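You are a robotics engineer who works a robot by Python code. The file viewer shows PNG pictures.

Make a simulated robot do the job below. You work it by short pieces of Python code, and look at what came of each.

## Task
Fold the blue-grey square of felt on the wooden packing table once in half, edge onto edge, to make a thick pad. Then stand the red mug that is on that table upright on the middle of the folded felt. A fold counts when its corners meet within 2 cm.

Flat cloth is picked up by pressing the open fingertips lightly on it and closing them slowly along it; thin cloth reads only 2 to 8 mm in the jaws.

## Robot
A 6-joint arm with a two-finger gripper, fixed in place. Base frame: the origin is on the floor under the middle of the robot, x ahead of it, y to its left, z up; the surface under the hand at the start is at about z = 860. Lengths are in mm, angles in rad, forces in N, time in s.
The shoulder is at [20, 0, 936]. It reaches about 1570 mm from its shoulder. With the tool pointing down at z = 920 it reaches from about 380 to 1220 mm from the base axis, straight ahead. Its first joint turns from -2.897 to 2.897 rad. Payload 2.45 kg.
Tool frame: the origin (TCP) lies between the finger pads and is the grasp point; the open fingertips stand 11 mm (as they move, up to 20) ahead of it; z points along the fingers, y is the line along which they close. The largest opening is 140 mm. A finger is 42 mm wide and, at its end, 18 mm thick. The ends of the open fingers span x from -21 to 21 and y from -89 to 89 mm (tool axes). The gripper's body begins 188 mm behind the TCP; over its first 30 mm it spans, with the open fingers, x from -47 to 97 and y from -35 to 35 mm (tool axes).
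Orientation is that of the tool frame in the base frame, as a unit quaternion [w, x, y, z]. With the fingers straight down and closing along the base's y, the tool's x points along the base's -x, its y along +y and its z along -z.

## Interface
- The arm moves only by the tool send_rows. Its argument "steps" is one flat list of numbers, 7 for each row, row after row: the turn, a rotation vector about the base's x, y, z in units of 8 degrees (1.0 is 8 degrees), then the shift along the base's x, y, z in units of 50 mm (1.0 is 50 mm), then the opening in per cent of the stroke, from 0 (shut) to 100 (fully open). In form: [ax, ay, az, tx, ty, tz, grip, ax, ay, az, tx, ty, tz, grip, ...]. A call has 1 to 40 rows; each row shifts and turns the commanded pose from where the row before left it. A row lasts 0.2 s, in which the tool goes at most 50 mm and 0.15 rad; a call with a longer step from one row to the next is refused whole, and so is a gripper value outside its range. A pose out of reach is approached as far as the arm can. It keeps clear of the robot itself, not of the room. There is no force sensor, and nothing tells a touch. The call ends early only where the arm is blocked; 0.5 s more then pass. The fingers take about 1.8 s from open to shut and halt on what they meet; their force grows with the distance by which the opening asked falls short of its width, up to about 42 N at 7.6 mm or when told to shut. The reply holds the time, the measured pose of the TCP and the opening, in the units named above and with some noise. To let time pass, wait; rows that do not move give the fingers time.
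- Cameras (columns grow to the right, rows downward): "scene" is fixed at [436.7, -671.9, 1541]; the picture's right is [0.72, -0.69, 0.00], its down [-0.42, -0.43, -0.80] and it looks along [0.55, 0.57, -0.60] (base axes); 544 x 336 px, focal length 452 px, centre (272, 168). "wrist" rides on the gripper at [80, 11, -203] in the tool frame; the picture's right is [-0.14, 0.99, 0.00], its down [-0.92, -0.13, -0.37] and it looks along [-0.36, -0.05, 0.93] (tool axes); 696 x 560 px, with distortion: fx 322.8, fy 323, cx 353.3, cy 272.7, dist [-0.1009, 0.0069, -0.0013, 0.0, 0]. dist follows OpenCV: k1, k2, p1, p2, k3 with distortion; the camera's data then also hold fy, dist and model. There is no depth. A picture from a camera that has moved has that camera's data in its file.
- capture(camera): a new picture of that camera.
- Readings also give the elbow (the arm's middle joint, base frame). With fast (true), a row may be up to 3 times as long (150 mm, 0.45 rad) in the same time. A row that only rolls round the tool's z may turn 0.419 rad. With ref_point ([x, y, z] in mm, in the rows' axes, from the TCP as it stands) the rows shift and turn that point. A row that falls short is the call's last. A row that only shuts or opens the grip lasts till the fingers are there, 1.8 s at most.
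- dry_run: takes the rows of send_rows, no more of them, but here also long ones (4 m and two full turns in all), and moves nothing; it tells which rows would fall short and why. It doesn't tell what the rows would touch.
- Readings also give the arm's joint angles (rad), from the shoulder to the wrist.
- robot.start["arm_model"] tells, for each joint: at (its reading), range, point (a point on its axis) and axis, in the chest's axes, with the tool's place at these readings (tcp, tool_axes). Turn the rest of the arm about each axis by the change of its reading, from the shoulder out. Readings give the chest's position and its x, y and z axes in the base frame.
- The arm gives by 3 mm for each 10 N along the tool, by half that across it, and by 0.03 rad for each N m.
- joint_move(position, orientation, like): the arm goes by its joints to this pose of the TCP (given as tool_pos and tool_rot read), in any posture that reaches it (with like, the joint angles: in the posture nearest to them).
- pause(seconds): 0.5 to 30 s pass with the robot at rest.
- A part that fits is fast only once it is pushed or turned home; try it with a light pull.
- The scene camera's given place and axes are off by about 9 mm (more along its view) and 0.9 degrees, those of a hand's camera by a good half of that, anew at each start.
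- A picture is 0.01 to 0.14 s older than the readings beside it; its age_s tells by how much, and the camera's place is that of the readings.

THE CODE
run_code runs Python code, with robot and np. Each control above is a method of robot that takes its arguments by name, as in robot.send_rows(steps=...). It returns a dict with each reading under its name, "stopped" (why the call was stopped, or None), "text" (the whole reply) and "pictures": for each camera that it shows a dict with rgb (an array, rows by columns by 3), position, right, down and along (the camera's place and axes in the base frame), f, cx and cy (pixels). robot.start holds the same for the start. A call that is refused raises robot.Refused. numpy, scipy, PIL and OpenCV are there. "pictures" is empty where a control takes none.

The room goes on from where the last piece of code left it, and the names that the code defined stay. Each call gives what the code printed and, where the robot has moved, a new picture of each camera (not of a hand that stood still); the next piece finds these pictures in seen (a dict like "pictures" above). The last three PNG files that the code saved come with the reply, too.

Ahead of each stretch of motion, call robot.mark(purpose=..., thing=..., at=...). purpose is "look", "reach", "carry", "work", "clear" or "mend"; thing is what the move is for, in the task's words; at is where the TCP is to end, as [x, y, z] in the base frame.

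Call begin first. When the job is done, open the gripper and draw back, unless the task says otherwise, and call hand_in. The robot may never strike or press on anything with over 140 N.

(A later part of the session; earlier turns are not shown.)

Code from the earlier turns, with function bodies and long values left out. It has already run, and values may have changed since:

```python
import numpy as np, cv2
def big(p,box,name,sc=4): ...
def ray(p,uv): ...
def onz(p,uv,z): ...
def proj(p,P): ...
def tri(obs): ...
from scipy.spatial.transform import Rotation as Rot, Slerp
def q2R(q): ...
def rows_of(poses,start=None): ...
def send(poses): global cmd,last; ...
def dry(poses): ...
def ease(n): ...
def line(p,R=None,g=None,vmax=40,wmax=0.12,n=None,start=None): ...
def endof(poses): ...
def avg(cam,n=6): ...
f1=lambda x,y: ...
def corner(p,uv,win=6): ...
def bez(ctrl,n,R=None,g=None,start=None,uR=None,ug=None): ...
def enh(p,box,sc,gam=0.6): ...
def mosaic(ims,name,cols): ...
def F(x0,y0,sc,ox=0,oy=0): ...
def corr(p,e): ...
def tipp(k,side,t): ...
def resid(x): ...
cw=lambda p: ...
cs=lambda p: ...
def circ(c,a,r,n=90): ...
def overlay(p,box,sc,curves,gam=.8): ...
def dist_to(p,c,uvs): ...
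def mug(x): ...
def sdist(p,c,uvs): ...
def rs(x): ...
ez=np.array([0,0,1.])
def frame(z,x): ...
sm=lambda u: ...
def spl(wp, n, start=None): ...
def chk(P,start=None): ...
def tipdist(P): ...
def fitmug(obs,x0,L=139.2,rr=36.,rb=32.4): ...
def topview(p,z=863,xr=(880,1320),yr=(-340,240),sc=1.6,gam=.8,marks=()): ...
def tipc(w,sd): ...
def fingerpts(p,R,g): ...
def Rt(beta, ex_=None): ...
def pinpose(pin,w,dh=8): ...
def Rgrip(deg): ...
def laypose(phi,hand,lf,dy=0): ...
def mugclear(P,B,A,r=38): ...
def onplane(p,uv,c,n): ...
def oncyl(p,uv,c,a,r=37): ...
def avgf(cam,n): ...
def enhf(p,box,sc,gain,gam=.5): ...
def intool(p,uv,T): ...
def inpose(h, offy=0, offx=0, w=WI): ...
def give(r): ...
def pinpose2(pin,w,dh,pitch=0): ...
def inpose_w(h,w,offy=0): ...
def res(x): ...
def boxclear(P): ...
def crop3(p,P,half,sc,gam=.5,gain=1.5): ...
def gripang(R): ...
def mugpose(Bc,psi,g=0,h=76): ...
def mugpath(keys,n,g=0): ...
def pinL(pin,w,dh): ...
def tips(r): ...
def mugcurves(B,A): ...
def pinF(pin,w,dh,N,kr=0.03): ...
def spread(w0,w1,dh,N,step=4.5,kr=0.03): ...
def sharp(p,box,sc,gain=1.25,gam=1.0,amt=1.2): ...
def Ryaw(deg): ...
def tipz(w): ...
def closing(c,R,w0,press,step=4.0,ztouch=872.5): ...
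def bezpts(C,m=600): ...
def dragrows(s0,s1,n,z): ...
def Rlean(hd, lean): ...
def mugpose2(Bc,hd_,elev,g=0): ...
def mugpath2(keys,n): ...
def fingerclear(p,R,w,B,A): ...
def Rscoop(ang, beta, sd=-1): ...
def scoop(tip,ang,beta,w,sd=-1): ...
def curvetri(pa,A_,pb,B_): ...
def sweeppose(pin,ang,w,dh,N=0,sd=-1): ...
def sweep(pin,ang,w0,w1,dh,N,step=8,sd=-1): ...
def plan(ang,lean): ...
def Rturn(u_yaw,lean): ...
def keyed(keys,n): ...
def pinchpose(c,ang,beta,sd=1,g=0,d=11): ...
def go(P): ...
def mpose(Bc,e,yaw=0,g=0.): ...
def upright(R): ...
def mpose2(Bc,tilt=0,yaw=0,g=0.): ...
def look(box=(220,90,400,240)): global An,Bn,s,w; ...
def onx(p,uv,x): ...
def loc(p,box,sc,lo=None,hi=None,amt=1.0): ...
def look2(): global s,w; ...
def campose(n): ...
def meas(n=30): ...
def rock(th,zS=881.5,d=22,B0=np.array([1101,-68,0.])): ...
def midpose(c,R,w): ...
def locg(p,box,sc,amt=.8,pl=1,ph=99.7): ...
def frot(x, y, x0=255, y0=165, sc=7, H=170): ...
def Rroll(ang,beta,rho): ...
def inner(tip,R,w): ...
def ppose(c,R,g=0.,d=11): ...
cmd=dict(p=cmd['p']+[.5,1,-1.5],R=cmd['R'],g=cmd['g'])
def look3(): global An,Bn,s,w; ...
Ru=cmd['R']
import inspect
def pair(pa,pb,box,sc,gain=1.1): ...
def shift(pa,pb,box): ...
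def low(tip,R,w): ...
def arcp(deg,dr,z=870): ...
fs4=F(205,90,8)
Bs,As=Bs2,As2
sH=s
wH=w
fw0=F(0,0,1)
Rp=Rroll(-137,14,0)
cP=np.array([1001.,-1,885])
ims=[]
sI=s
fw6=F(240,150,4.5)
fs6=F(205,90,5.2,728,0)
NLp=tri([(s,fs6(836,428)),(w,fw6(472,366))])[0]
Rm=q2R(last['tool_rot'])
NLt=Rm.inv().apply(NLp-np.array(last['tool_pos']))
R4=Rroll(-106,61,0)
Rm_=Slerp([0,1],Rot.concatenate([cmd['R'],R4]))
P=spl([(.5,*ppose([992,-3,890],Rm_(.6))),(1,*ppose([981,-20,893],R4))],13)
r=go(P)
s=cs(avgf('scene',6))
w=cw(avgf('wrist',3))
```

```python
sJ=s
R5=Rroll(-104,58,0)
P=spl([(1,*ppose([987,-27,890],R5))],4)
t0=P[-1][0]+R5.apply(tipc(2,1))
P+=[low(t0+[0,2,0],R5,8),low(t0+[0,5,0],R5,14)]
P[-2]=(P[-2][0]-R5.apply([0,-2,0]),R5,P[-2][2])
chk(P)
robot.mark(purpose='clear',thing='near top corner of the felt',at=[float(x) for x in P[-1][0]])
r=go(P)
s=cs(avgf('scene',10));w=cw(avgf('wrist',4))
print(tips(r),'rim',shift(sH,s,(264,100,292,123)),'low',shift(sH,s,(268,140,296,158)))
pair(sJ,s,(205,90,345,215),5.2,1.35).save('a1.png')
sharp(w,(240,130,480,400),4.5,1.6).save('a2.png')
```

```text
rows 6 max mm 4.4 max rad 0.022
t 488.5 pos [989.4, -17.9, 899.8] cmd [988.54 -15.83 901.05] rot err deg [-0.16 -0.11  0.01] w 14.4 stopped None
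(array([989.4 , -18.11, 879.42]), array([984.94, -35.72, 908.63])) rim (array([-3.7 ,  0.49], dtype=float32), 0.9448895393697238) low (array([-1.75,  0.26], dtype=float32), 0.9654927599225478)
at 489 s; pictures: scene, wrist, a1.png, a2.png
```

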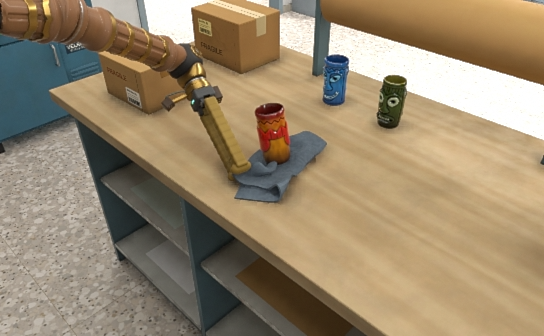

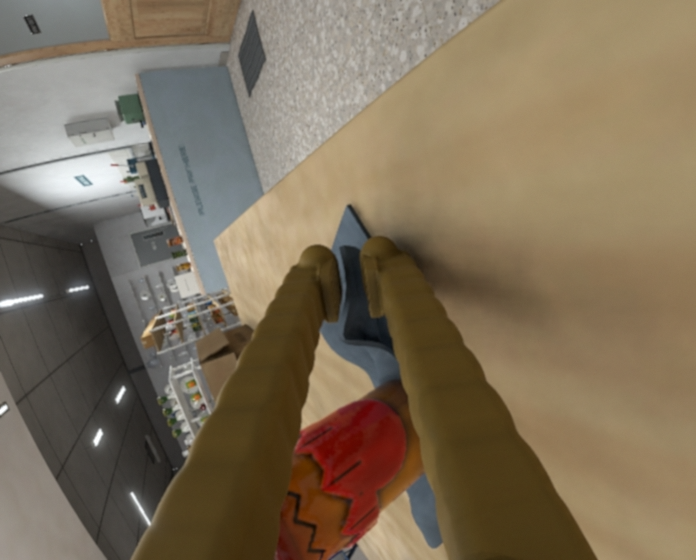

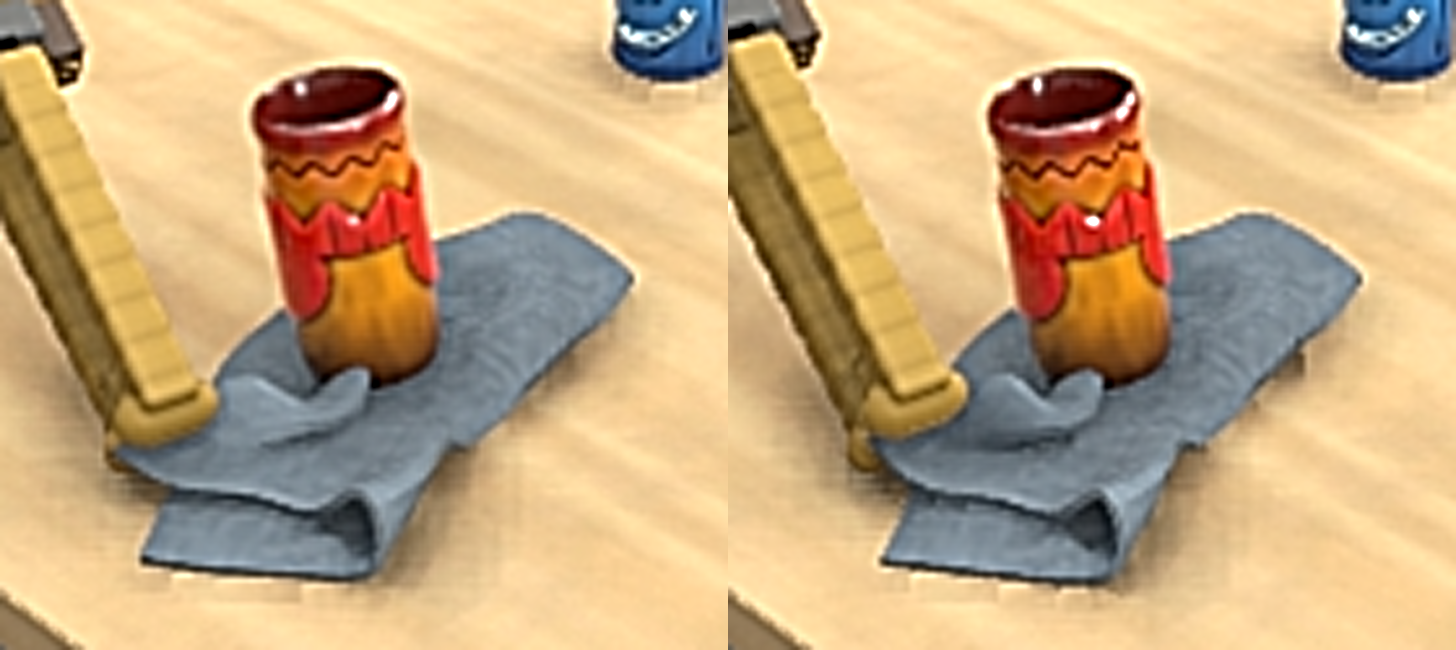

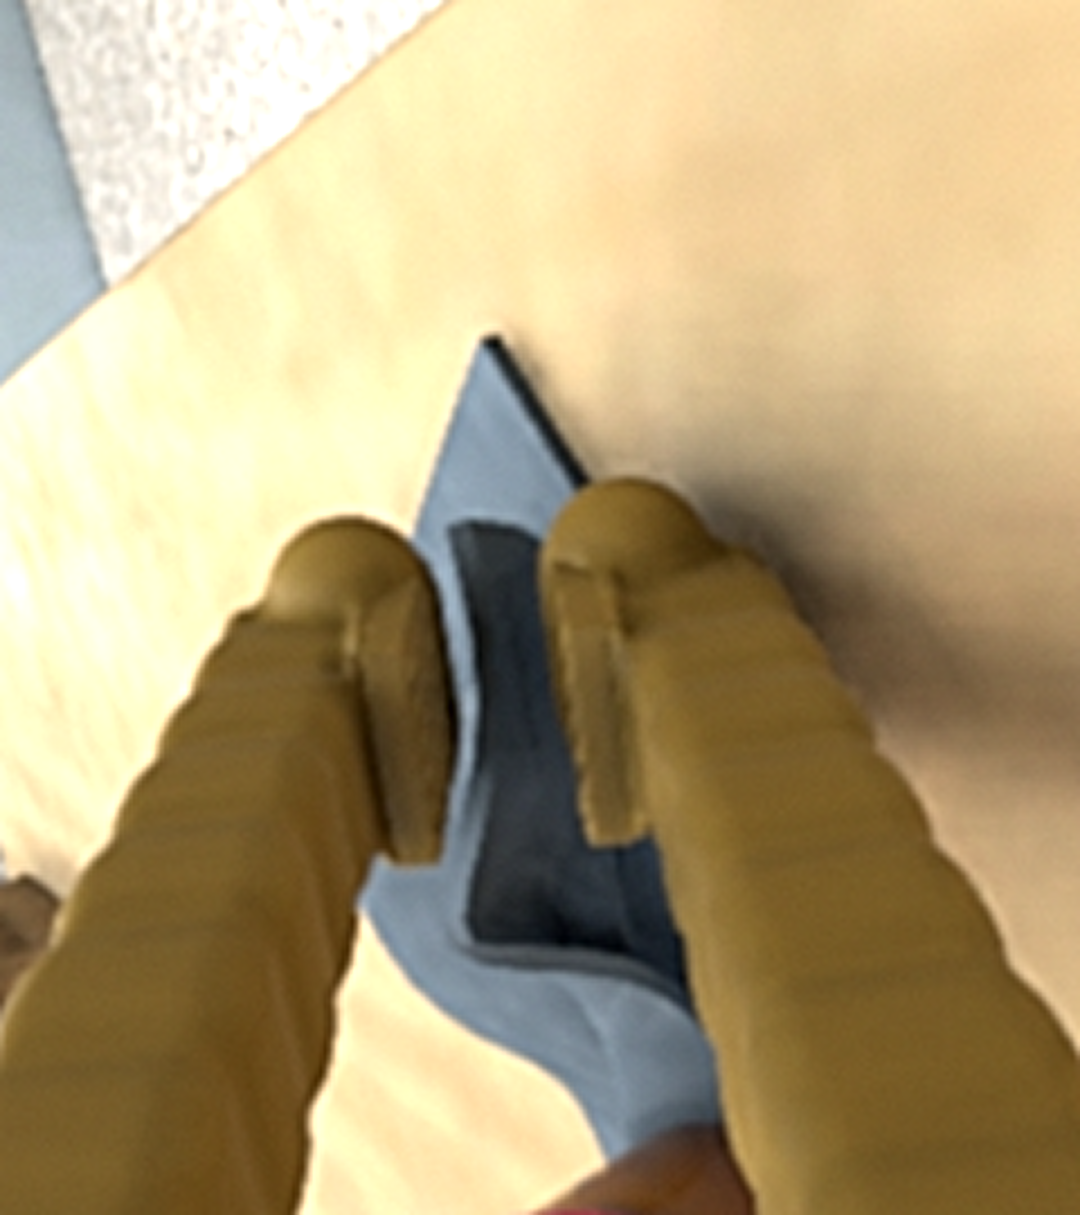

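```python
sK=s
Bk=np.array([1120,-27,872.]);Ak=np.array([-.12,.14,.983]);Ak/=np.linalg.norm(Ak)
def align(a,b):
    v=np.cross(a,b);return Rot.from_rotvec(v/max(np.linalg.norm(v),1e-9)*np.arcsin(np.linalg.norm(v)))
Rg=align(ez,Ak)*Ryaw(-8)*Ru if False else None
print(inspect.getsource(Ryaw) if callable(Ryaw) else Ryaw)
def yaw(d): return Rot.from_rotvec([0,0,np.radians(d)])
Rg0=yaw(-8)*Ru
yt=Rg0.apply([0,1,0]);yt2=yt-(yt@Ak)*Ak;yt2/=np.linalg.norm(yt2);Rg=align(yt,yt2)*Rg0
G=Bk+77*Ak;zt=Rg.apply([0,0,1]);pv=G-112*zt
t0=cmd['p']+cmd['R'].apply(tipc(14,1));Rs_=Slerp([0,1],Rot.concatenate([cmd['R'],Rg]))
P=spl([(.16,*low(t0+[4,22,5],cmd['R'],20)),(.42,np.array([1008,52,945.]),Rs_(.25),45/1.4),(1,pv,Rg,118/1.4)],22);chk(P)
for p,R,g in P:
    w_=g*1.4;print(p.round(0),round(w_),(p+R.apply(tipc(w_,1))).round(0),(p+R.apply(tipc(w_,-1))).round(0),round(min(c[0] for c in fingerclear(p,R,w_,Bk,Ak))),'wrist',(p-335*R.apply([0,0,1])).round(0))
print(robot.dry_run(steps=rows_of(P)[0])['text'])
```

```text
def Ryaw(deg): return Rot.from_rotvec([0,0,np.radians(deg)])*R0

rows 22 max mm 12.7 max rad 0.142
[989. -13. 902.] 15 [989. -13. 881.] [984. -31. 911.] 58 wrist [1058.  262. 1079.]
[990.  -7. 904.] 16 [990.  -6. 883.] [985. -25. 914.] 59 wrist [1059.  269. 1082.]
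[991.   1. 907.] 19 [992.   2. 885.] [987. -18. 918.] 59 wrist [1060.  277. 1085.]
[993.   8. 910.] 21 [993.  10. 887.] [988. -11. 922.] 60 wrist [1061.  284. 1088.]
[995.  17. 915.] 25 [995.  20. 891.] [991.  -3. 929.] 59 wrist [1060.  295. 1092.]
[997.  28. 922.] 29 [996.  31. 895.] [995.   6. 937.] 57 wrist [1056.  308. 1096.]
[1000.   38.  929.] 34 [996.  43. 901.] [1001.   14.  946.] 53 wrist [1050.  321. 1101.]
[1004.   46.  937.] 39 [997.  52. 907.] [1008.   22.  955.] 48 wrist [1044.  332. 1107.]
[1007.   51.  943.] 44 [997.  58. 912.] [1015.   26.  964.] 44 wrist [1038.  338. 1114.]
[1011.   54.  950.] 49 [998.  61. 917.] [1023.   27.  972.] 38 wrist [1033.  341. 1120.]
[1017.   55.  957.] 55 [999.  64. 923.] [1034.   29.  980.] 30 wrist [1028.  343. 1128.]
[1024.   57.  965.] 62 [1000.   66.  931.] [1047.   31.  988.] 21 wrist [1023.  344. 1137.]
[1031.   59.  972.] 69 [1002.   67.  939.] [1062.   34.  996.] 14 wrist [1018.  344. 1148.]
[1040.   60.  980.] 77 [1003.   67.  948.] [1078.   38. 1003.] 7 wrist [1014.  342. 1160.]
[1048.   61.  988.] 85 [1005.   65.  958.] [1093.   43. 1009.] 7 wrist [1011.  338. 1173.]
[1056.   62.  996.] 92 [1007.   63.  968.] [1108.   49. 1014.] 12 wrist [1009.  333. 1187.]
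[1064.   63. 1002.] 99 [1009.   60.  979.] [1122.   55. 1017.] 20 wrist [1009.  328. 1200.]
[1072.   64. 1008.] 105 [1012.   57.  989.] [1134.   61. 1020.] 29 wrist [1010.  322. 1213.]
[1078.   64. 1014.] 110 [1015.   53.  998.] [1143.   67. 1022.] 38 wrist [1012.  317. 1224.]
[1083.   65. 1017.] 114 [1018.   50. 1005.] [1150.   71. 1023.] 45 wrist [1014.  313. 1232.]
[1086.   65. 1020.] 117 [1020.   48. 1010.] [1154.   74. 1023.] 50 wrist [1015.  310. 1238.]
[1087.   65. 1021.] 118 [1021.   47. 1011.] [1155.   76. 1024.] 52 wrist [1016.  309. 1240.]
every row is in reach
at 489 s; pictures: scene, wrist
```

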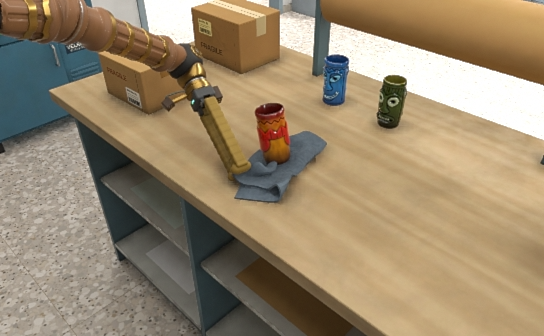

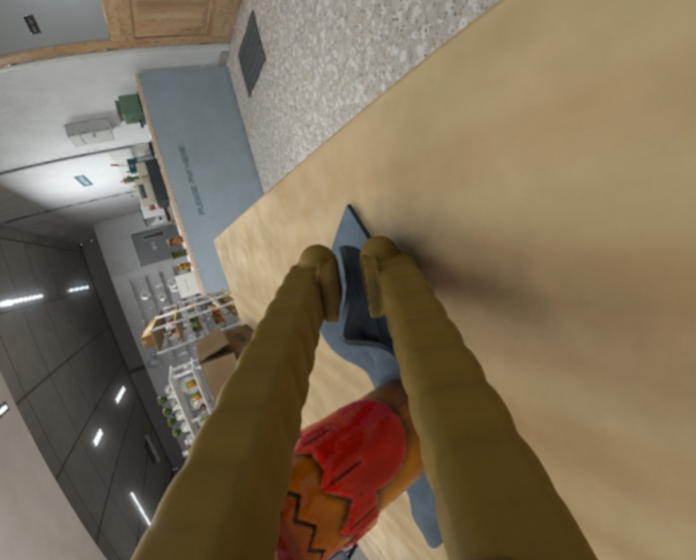

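```python
pv=G-128*zt
P=spl([(.15,*low(t0+[4,22,5],cmd['R'],20)),(.42,np.array([1003,66,965.]),Rs_(.25),42/1.4),(.7,np.array([1040,84,1022.]),Rs_(.68),80/1.4),(1,pv,Rg,118/1.4)],23);chk(P)
cl=[round(min(c[0] for c in fingerclear(p,R,g*1.4,Bk,Ak))) for p,R,g in P];print(cl,[tuple((p-335*R.apply([0,0,1])).round(0)) for p,R,g in P[6:16:3]])
assert min(cl)>25
robot.mark(purpose='reach',thing='red mug',at=[float(x) for x in pv])
r=go(P)
s=cs(avgf('scene',16));w=cw(avgf('wrist',10))
print('rim',shift(sK,s,(264,100,292,123)))
loc(s,(205,90,345,215),8,lo=30,hi=190).save('a1.png')
sharp(w,(200,90,520,340),4.2,1.3).save('a2.png')
topview(w,868,xr=(880,1300),yr=(-220,110),sc=2.5).save('a3.png')
```

```text
rows 23 max mm 15.9 max rad 0.133
[58, 59, 59, 60, 60, 60, 58, 57, 55, 51, 45, 40, 39, 40, 42, 45, 46, 48, 51, 54, 59, 62, 64] [(np.float64(1049.0), np.float64(325.0), np.float64(1110.0)), (np.float64(1029.0), np.float64(355.0), np.float64(1138.0)), (np.float64(1011.0), np.float64(365.0), np.float64(1174.0)), (np.float64(1000.0), np.float64(359.0), np.float64(1208.0))]
t 494.1 pos [1083.9, 73.6, 1030.0] cmd [1083.64   76.86 1031.25] rot err deg [ 0.31 -0.14  0.04] w 118.0 stopped None
rim (array([-0.1 , -0.01], dtype=float32), 0.9973546341667495)
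at 494 s; pictures: scene, wrist, a1.png, a2.png, a3.png
```

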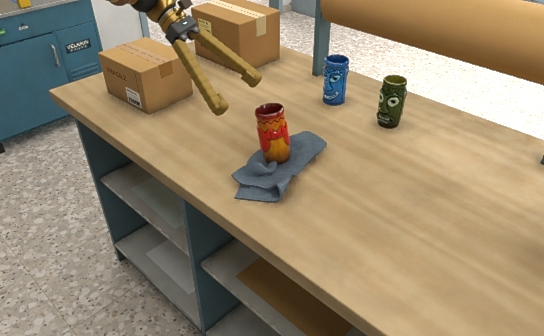

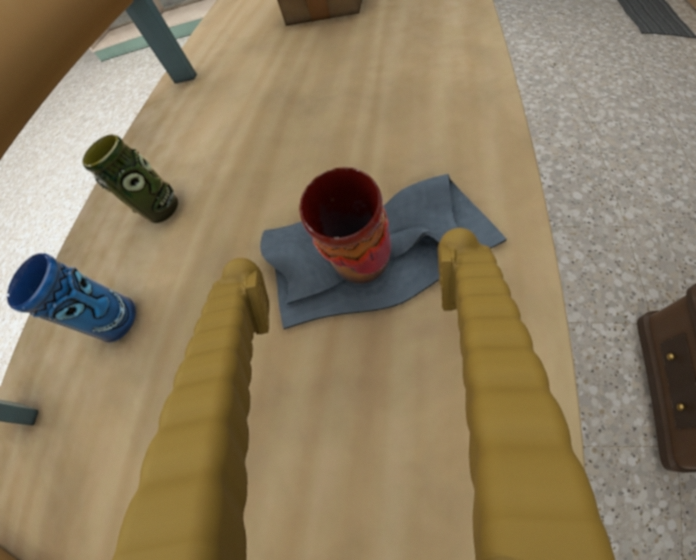

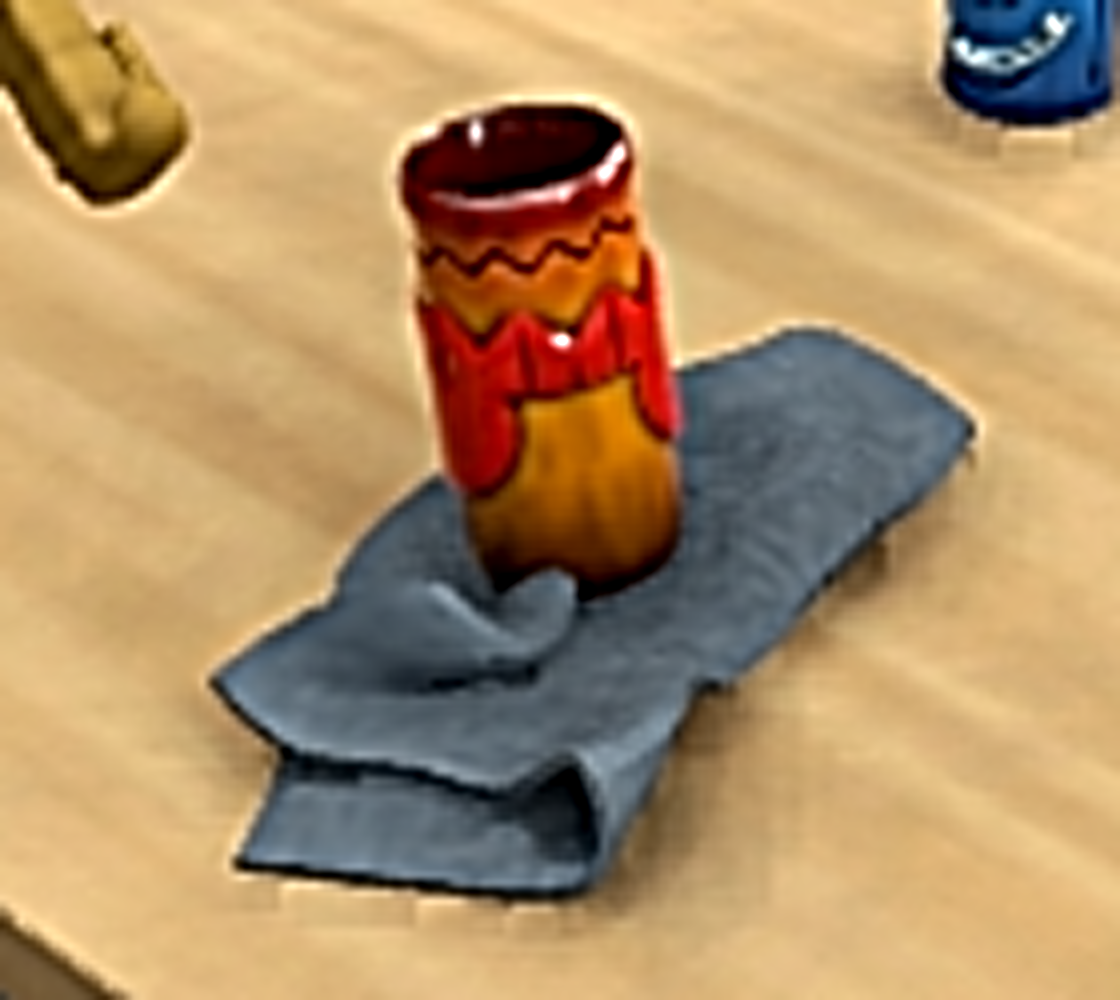

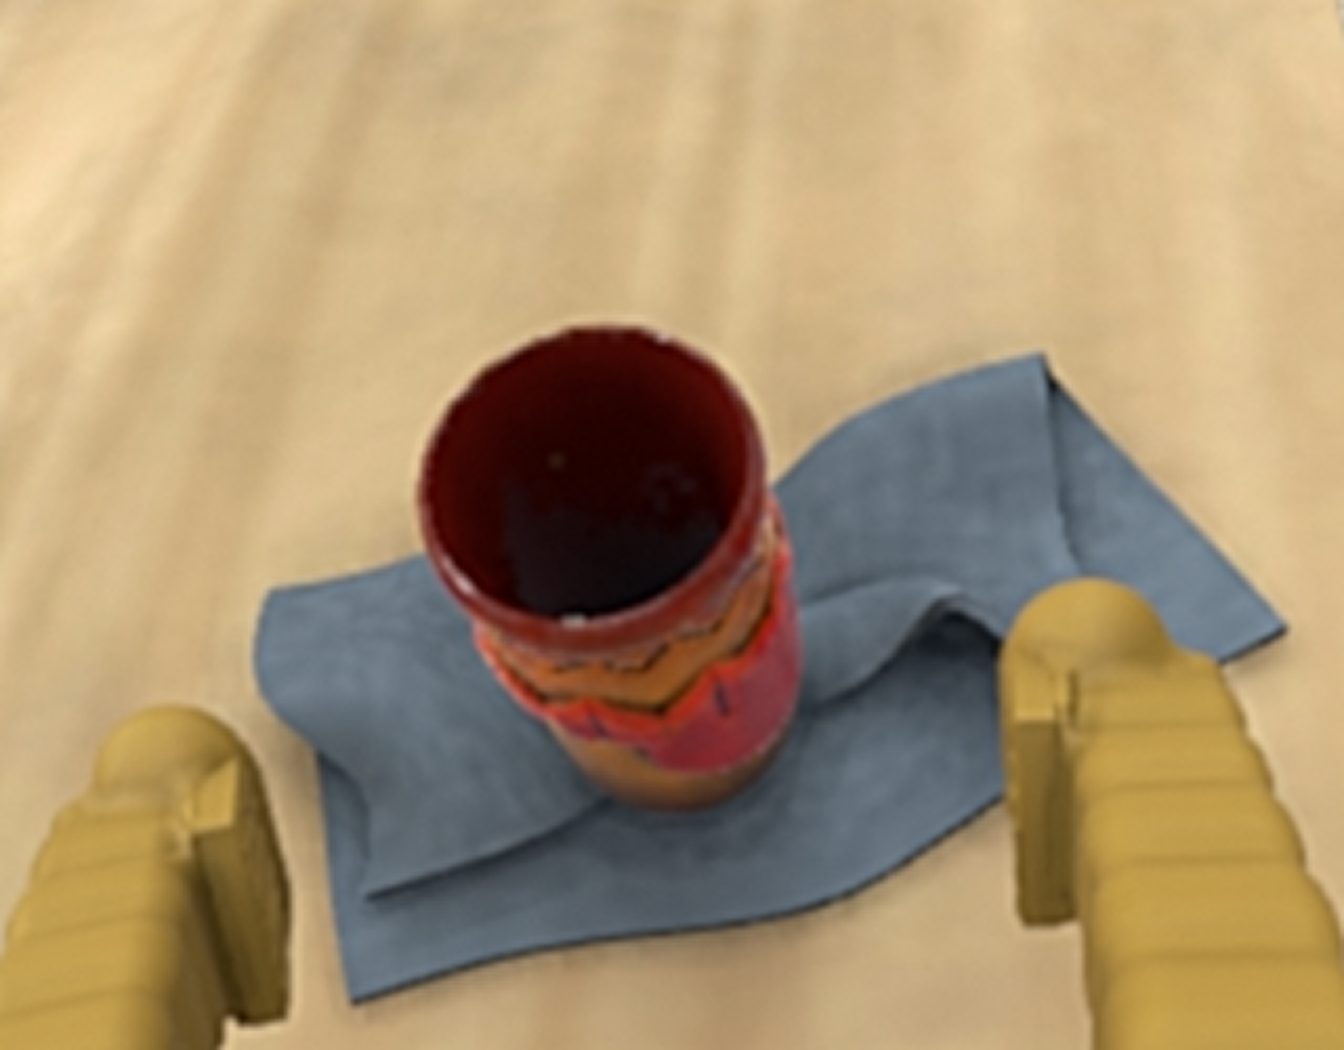

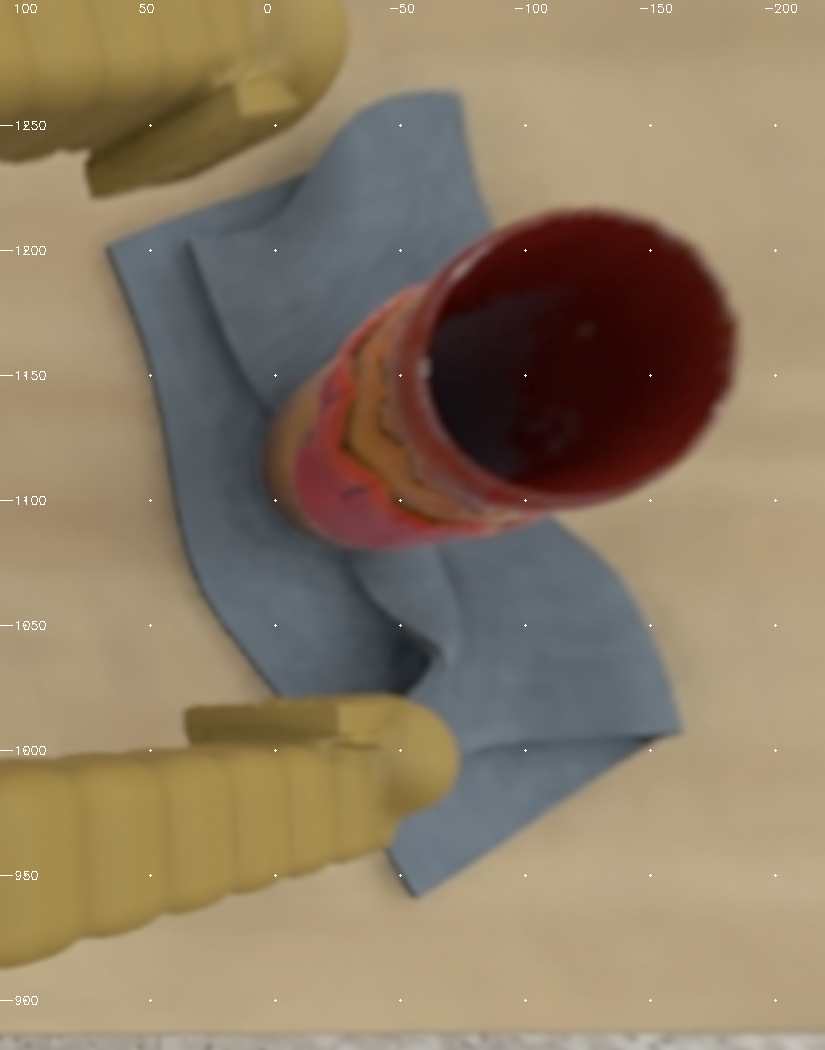

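```python
sL=s;wL=w
g1=F(200,90,4.2)
obs=[(w,'rim',[g1(419,500),g1(432,435),g1(475,378),g1(540,337),g1(610,325),g1(680,340),g1(735,385),g1(765,450),g1(440,565)],1),
     (w,'base',[g1(600,793),g1(640,808),g1(690,808),g1(735,792)],.7),
     (s,'rim',[fs4(400,178),fs4(420,140),fs4(470,113),fs4(530,102),fs4(590,106),fs4(625,125),fs4(635,150)],1),
     (s,'base',[fs4(478,560),fs4(495,590),fs4(590,598),fs4(635,586),fs4(668,562)],.7)]
Bs,As=fitmug(obs,np.r_[Bk,Ak]);print('lean',np.degrees(np.arccos(As[2])))
overlay(w,(280,155,410,300),7,mugcurves(Bs,As)).save('a1.png')
overlay(s,(246,92,302,172),12,mugcurves(Bs,As)).save('a2.png')
sharp(s,(255,140,300,175),24,1.9,amt=.8).save('a3.png')
print('FL',tri([(w,g1(365,898)),(wH,fw0(555,381))]),onz(w,g1(365,898),877),'FR',onz(w,g1(352,1000),865.5),'NR',onz(w,g1(1287,629),865.5))
```

```text
base [1118.7   -27.59  869.11] axis [-0.073, 0.147, 0.986] elev 80.6 rin 31.5 [-0.   -0.37 -0.27 -0.47 -0.02 -0.03 -0.13 -0.77 -0.21 -0.75  0.14 -0.48
 -0.54  0.16 -0.84  0.26  0.69  0.64  0.63  0.49  0.7   0.42  0.27 -0.34
 -0.15 -0.19  0.  ]
lean 9.43115577363242
FL (array([1207.45,   30.58,  862.06]), [np.float64(2.571083193874944), np.float64(2.5710831938750243)]) [1199.75   38.71  877.  ] FR [1202.85   65.85  865.5 ] NR [940.21 -57.29 865.5 ]
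at 494 s; pictures: a1.png, a2.png, a3.png
```

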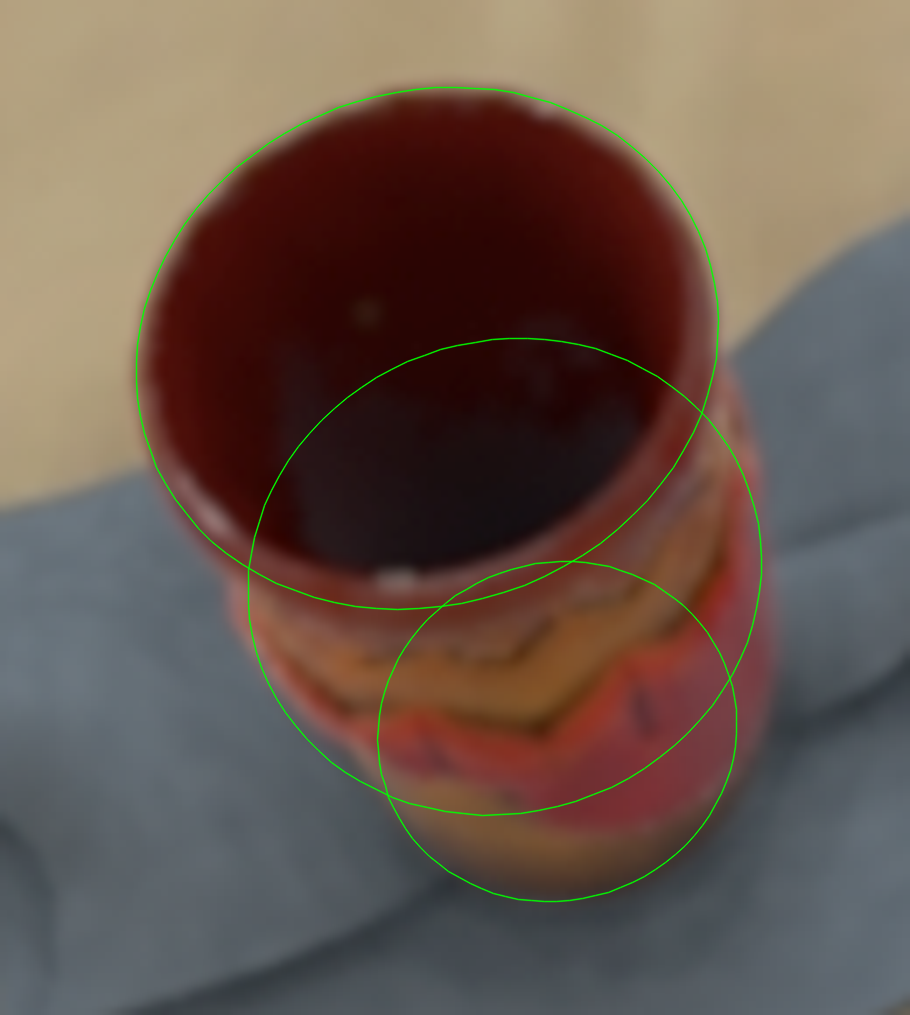

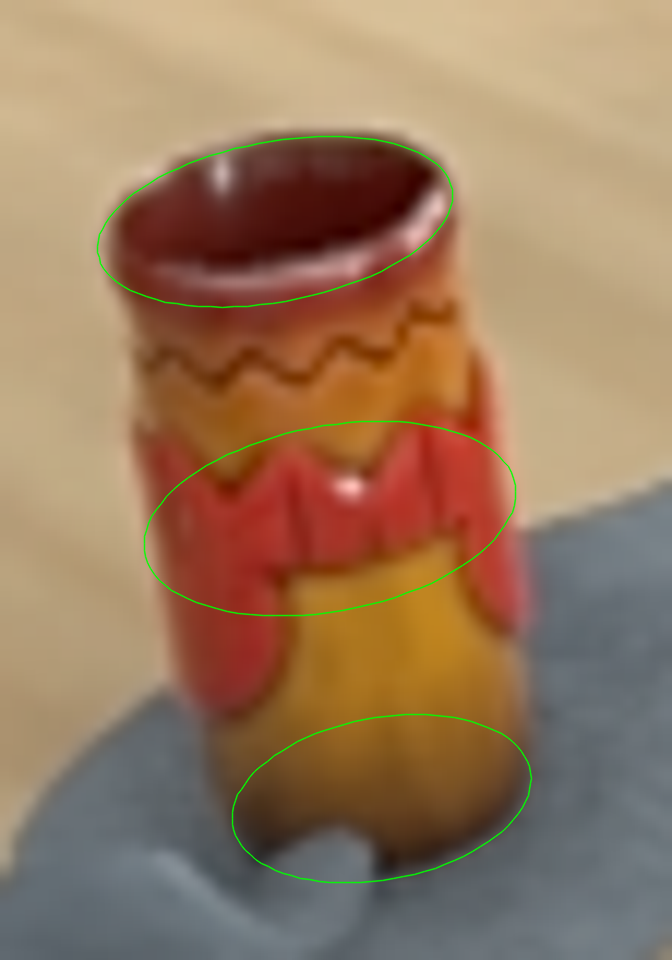

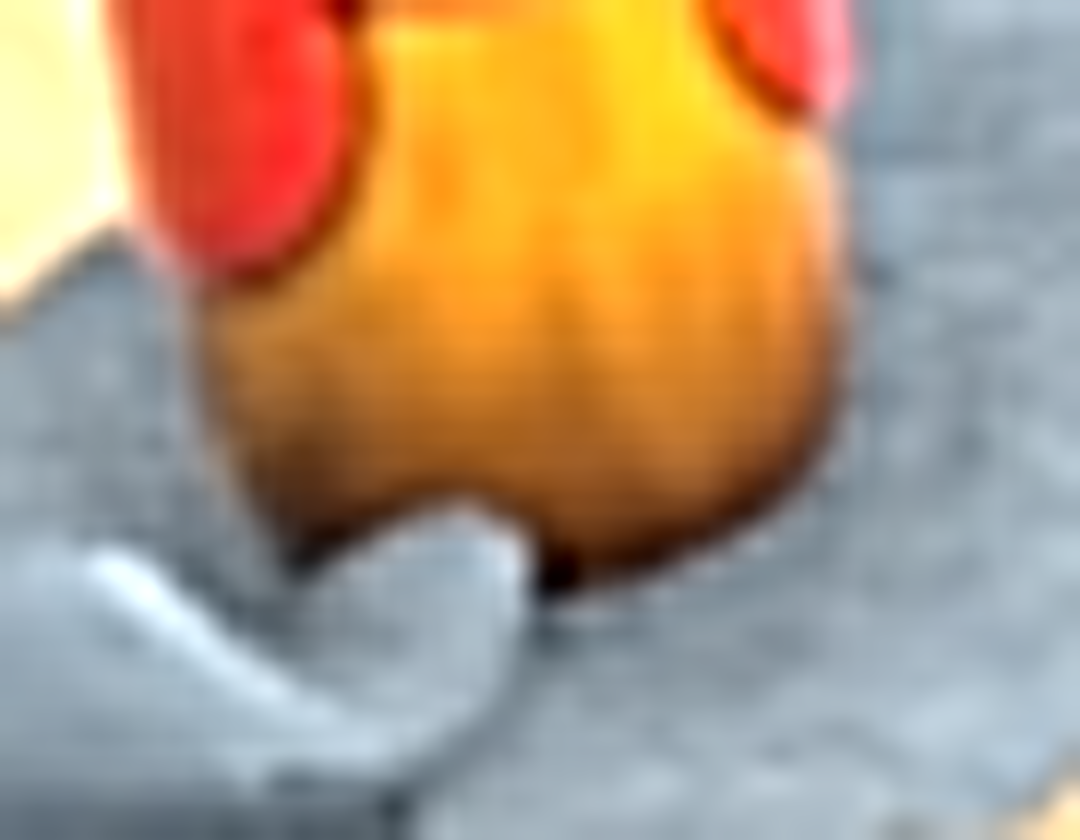

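```python
R3=Rroll(-70,4,0)
hov=midpose([1016,-122,940],R3,62)
Rs_=Slerp([0,1],Rot.concatenate([cmd['R'],R3]))
P=spl([(.36,np.array([1010,62,1040.]),Rs_(.35),88/1.4),(.68,np.array([995,-45,1005.]),Rs_(.8),70/1.4),(1,*hov)],22);chk(P)
cl=[round(min(c[0] for c in fingerclear(p,R,g*1.4,Bs,As))) for p,R,g in P];print(cl)
assert min(cl)>25
robot.mark(purpose='reach',thing='fold of the felt at its near end',at=[float(x) for x in hov[0]])
r=go(P)
s=cs(avgf('scene',16));w=cw(avgf('wrist',10))
print(tips(r))
loc(s,(205,90,345,215),8,lo=30,hi=190).save('a1.png')
sharp(w,(240,130,560,440),4,1.4).save('a2.png')
topview(w,868,xr=(880,1300),yr=(-220,110),sc=2.5).save('a3.png')
```

```text
rows 22 max mm 20.3 max rad 0.114
[62, 57, 52, 48, 45, 45, 45, 44, 40, 33, 27, 27, 34, 46, 57, 66, 74, 71, 70, 70, 69, 69]
t 499.2 pos [1015.5, -123.2, 947.4] cmd [1015.76 -121.34  950.03] rot err deg [-0.28 -0.16 -0.17] w 62.3 stopped None
(array([1001.85,  -85.31,  934.29]), array([1029.68, -162.51,  940.49]))
at 499 s; pictures: scene, wrist, a1.png, a2.png, a3.png
```

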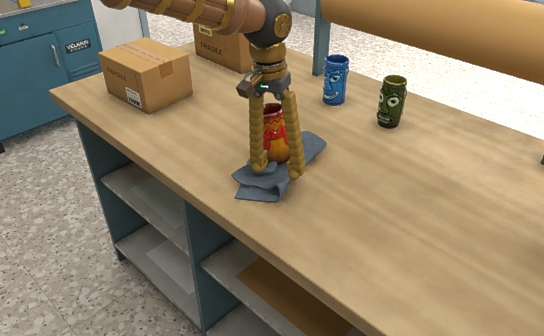

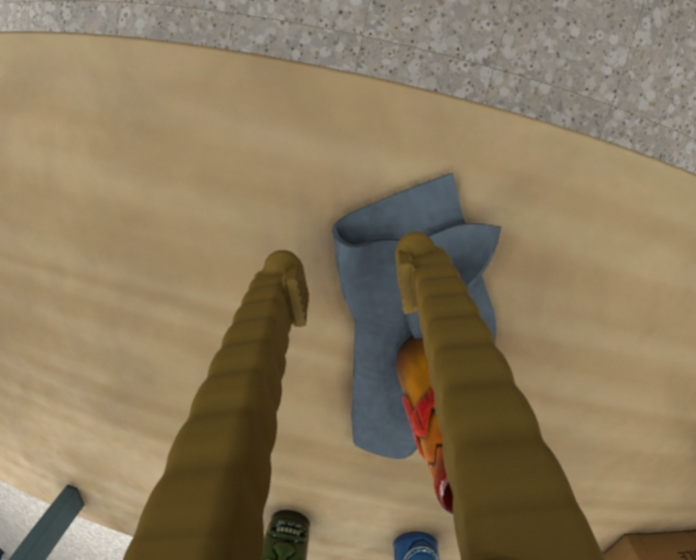

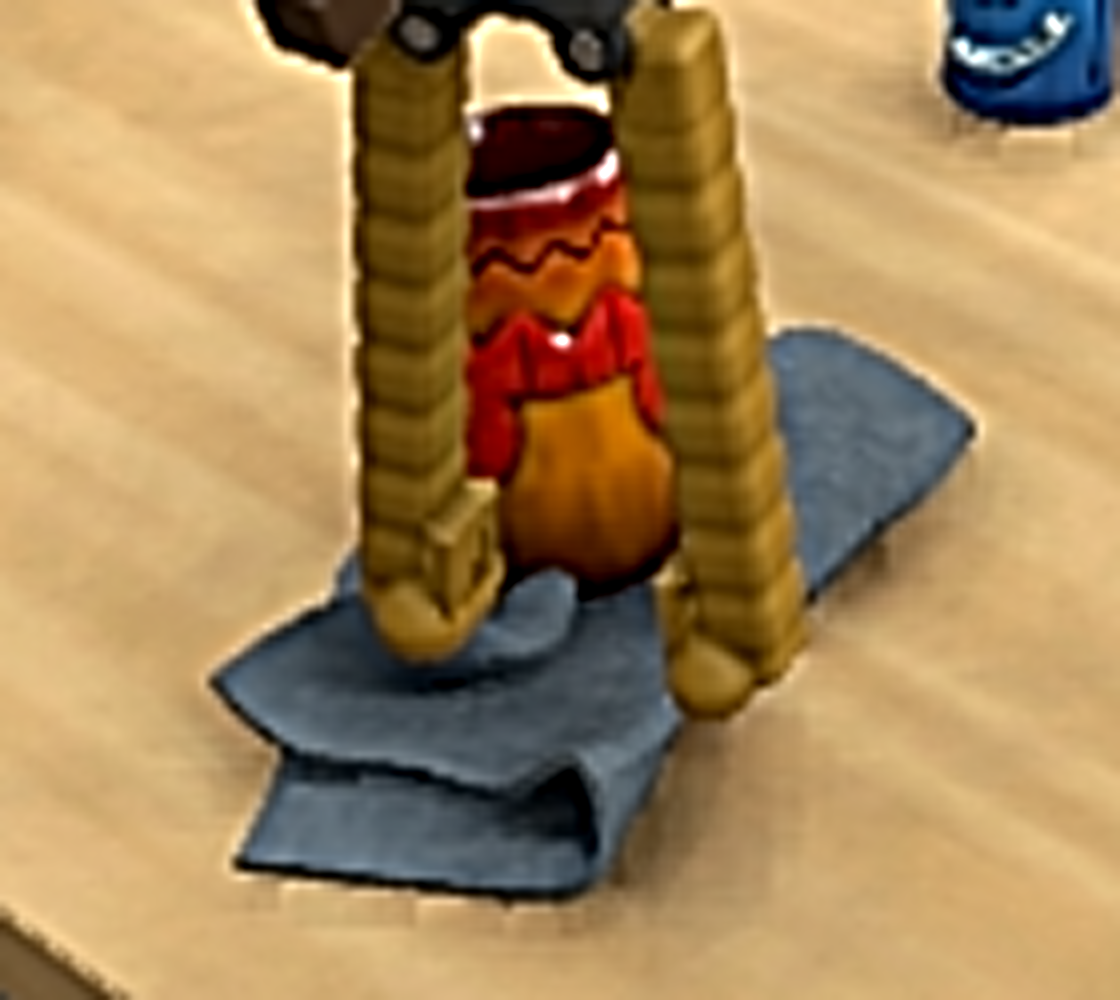

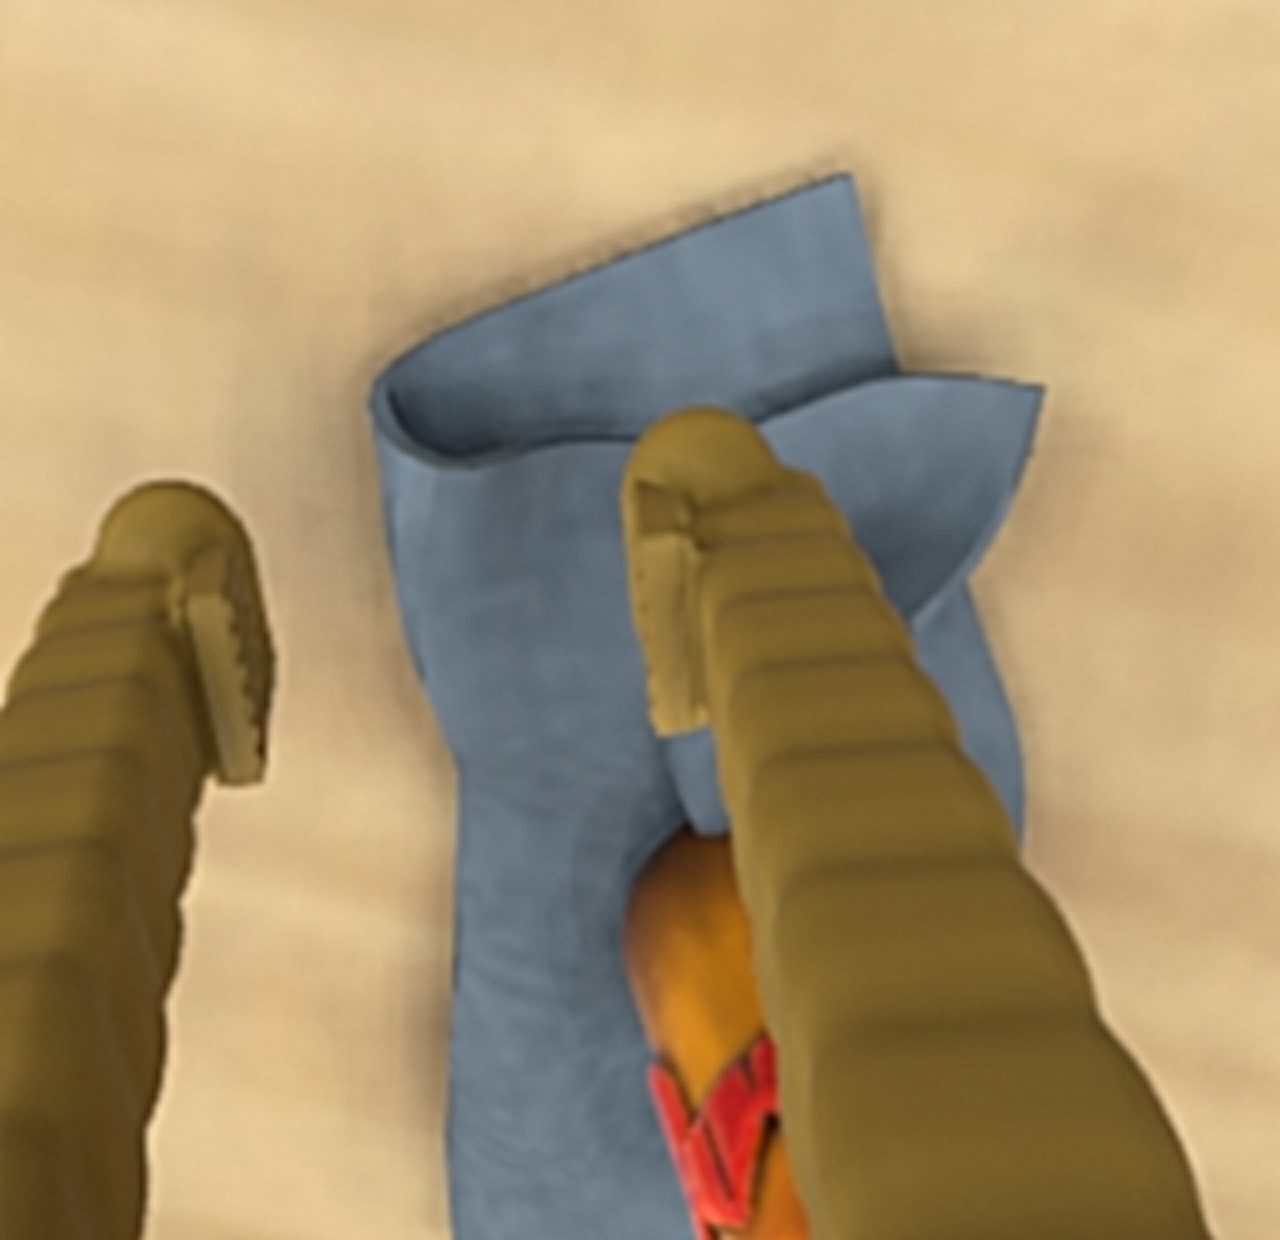

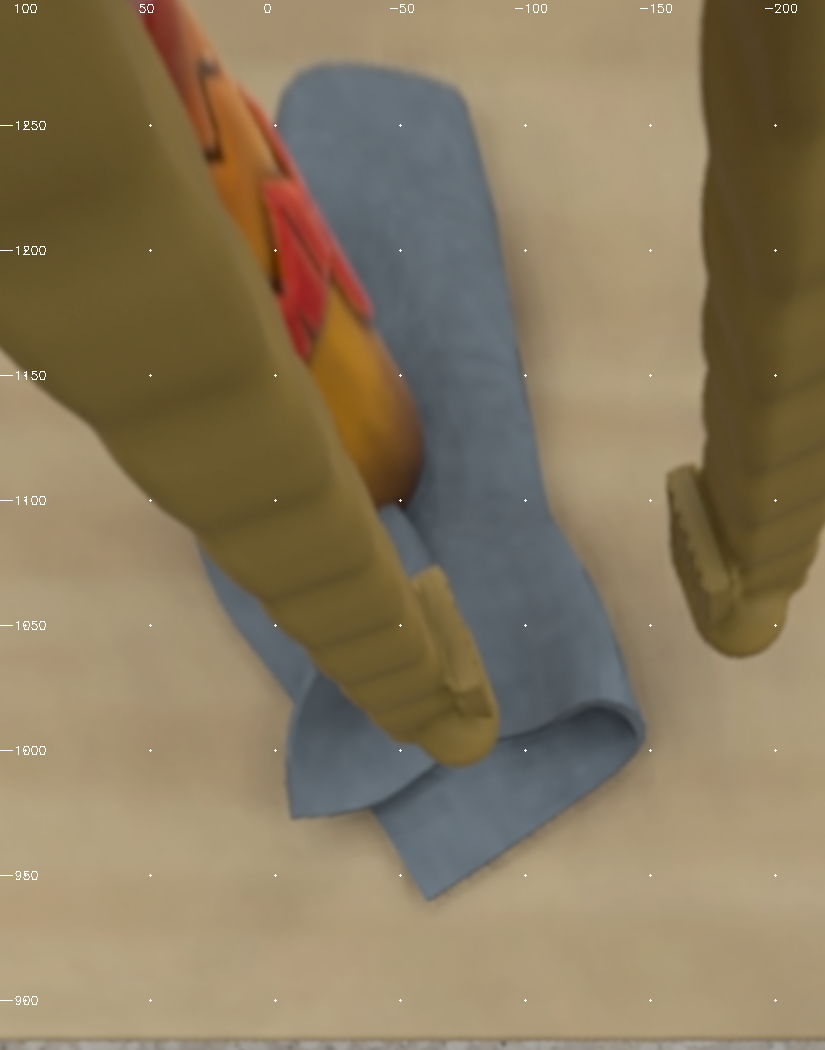

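```python
sM=s;wM=w
R3=Rroll(-72,0,0);nb=np.array([np.cos(np.radians(-72)),np.sin(np.radians(-72)),0])
def rear(tip,R,w): return (np.array(tip,float)-R.apply(tipc(w,-1)),R,w/1.4)
tr=np.array([1027,-138,887.5])+15*nb
P=spl([(.6,*rear(tr+3*nb+[0,0,22],R3,52)),(1,*rear(tr+2*nb,R3,46))],7)
ws=[38,30,22,14,7,0]
for k,w_ in enumerate(ws):
    P.append((rear(tr+nb*(1+k*.6),R3,max(w_+5,6))[0],R3,w_/1.4))
cM=P[-1][0]+R3.apply([0,0,11]);print(cM)
P.append((P[-1][0]+[-.5,-1,0],R3,0.))
st=dict(p=P[-1][0],R=R3,g=0.)
P+=line(*ppose(cM+[-9,-15,1],R3),n=4,start=st)
chk(P)
robot.mark(purpose='work',thing='fold the felt: draw the top layer back by the fold',at=[float(x) for x in P[-1][0]])
r=go(P)
s=cs(avgf('scene',5));w=cw(avgf('wrist',2))
print(tips(r))
pair(sM,s,(205,90,345,215),5.2,1.35).save('a1.png')
sharp(w,(280,130,620,440),3.8,1.4).save('a2.png')
topview(w,868,xr=(880,1300),yr=(-220,110),sc=2.5).save('a3.png')
```

```text
[1028.85 -143.71  887.29]
rows 18 max mm 9.8 max rad 0.026
t 503.8 pos [1020.7, -161.2, 898.3] cmd [1019.85 -158.71  899.29] rot err deg [-0.06 -0.36 -0.05] w 3.8 stopped None
(array([1017.1 , -149.89,  887.53]), array([1024.43, -172.53,  887.6 ]))
at 504 s; pictures: scene, wrist, a1.png, a2.png, a3.png
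```

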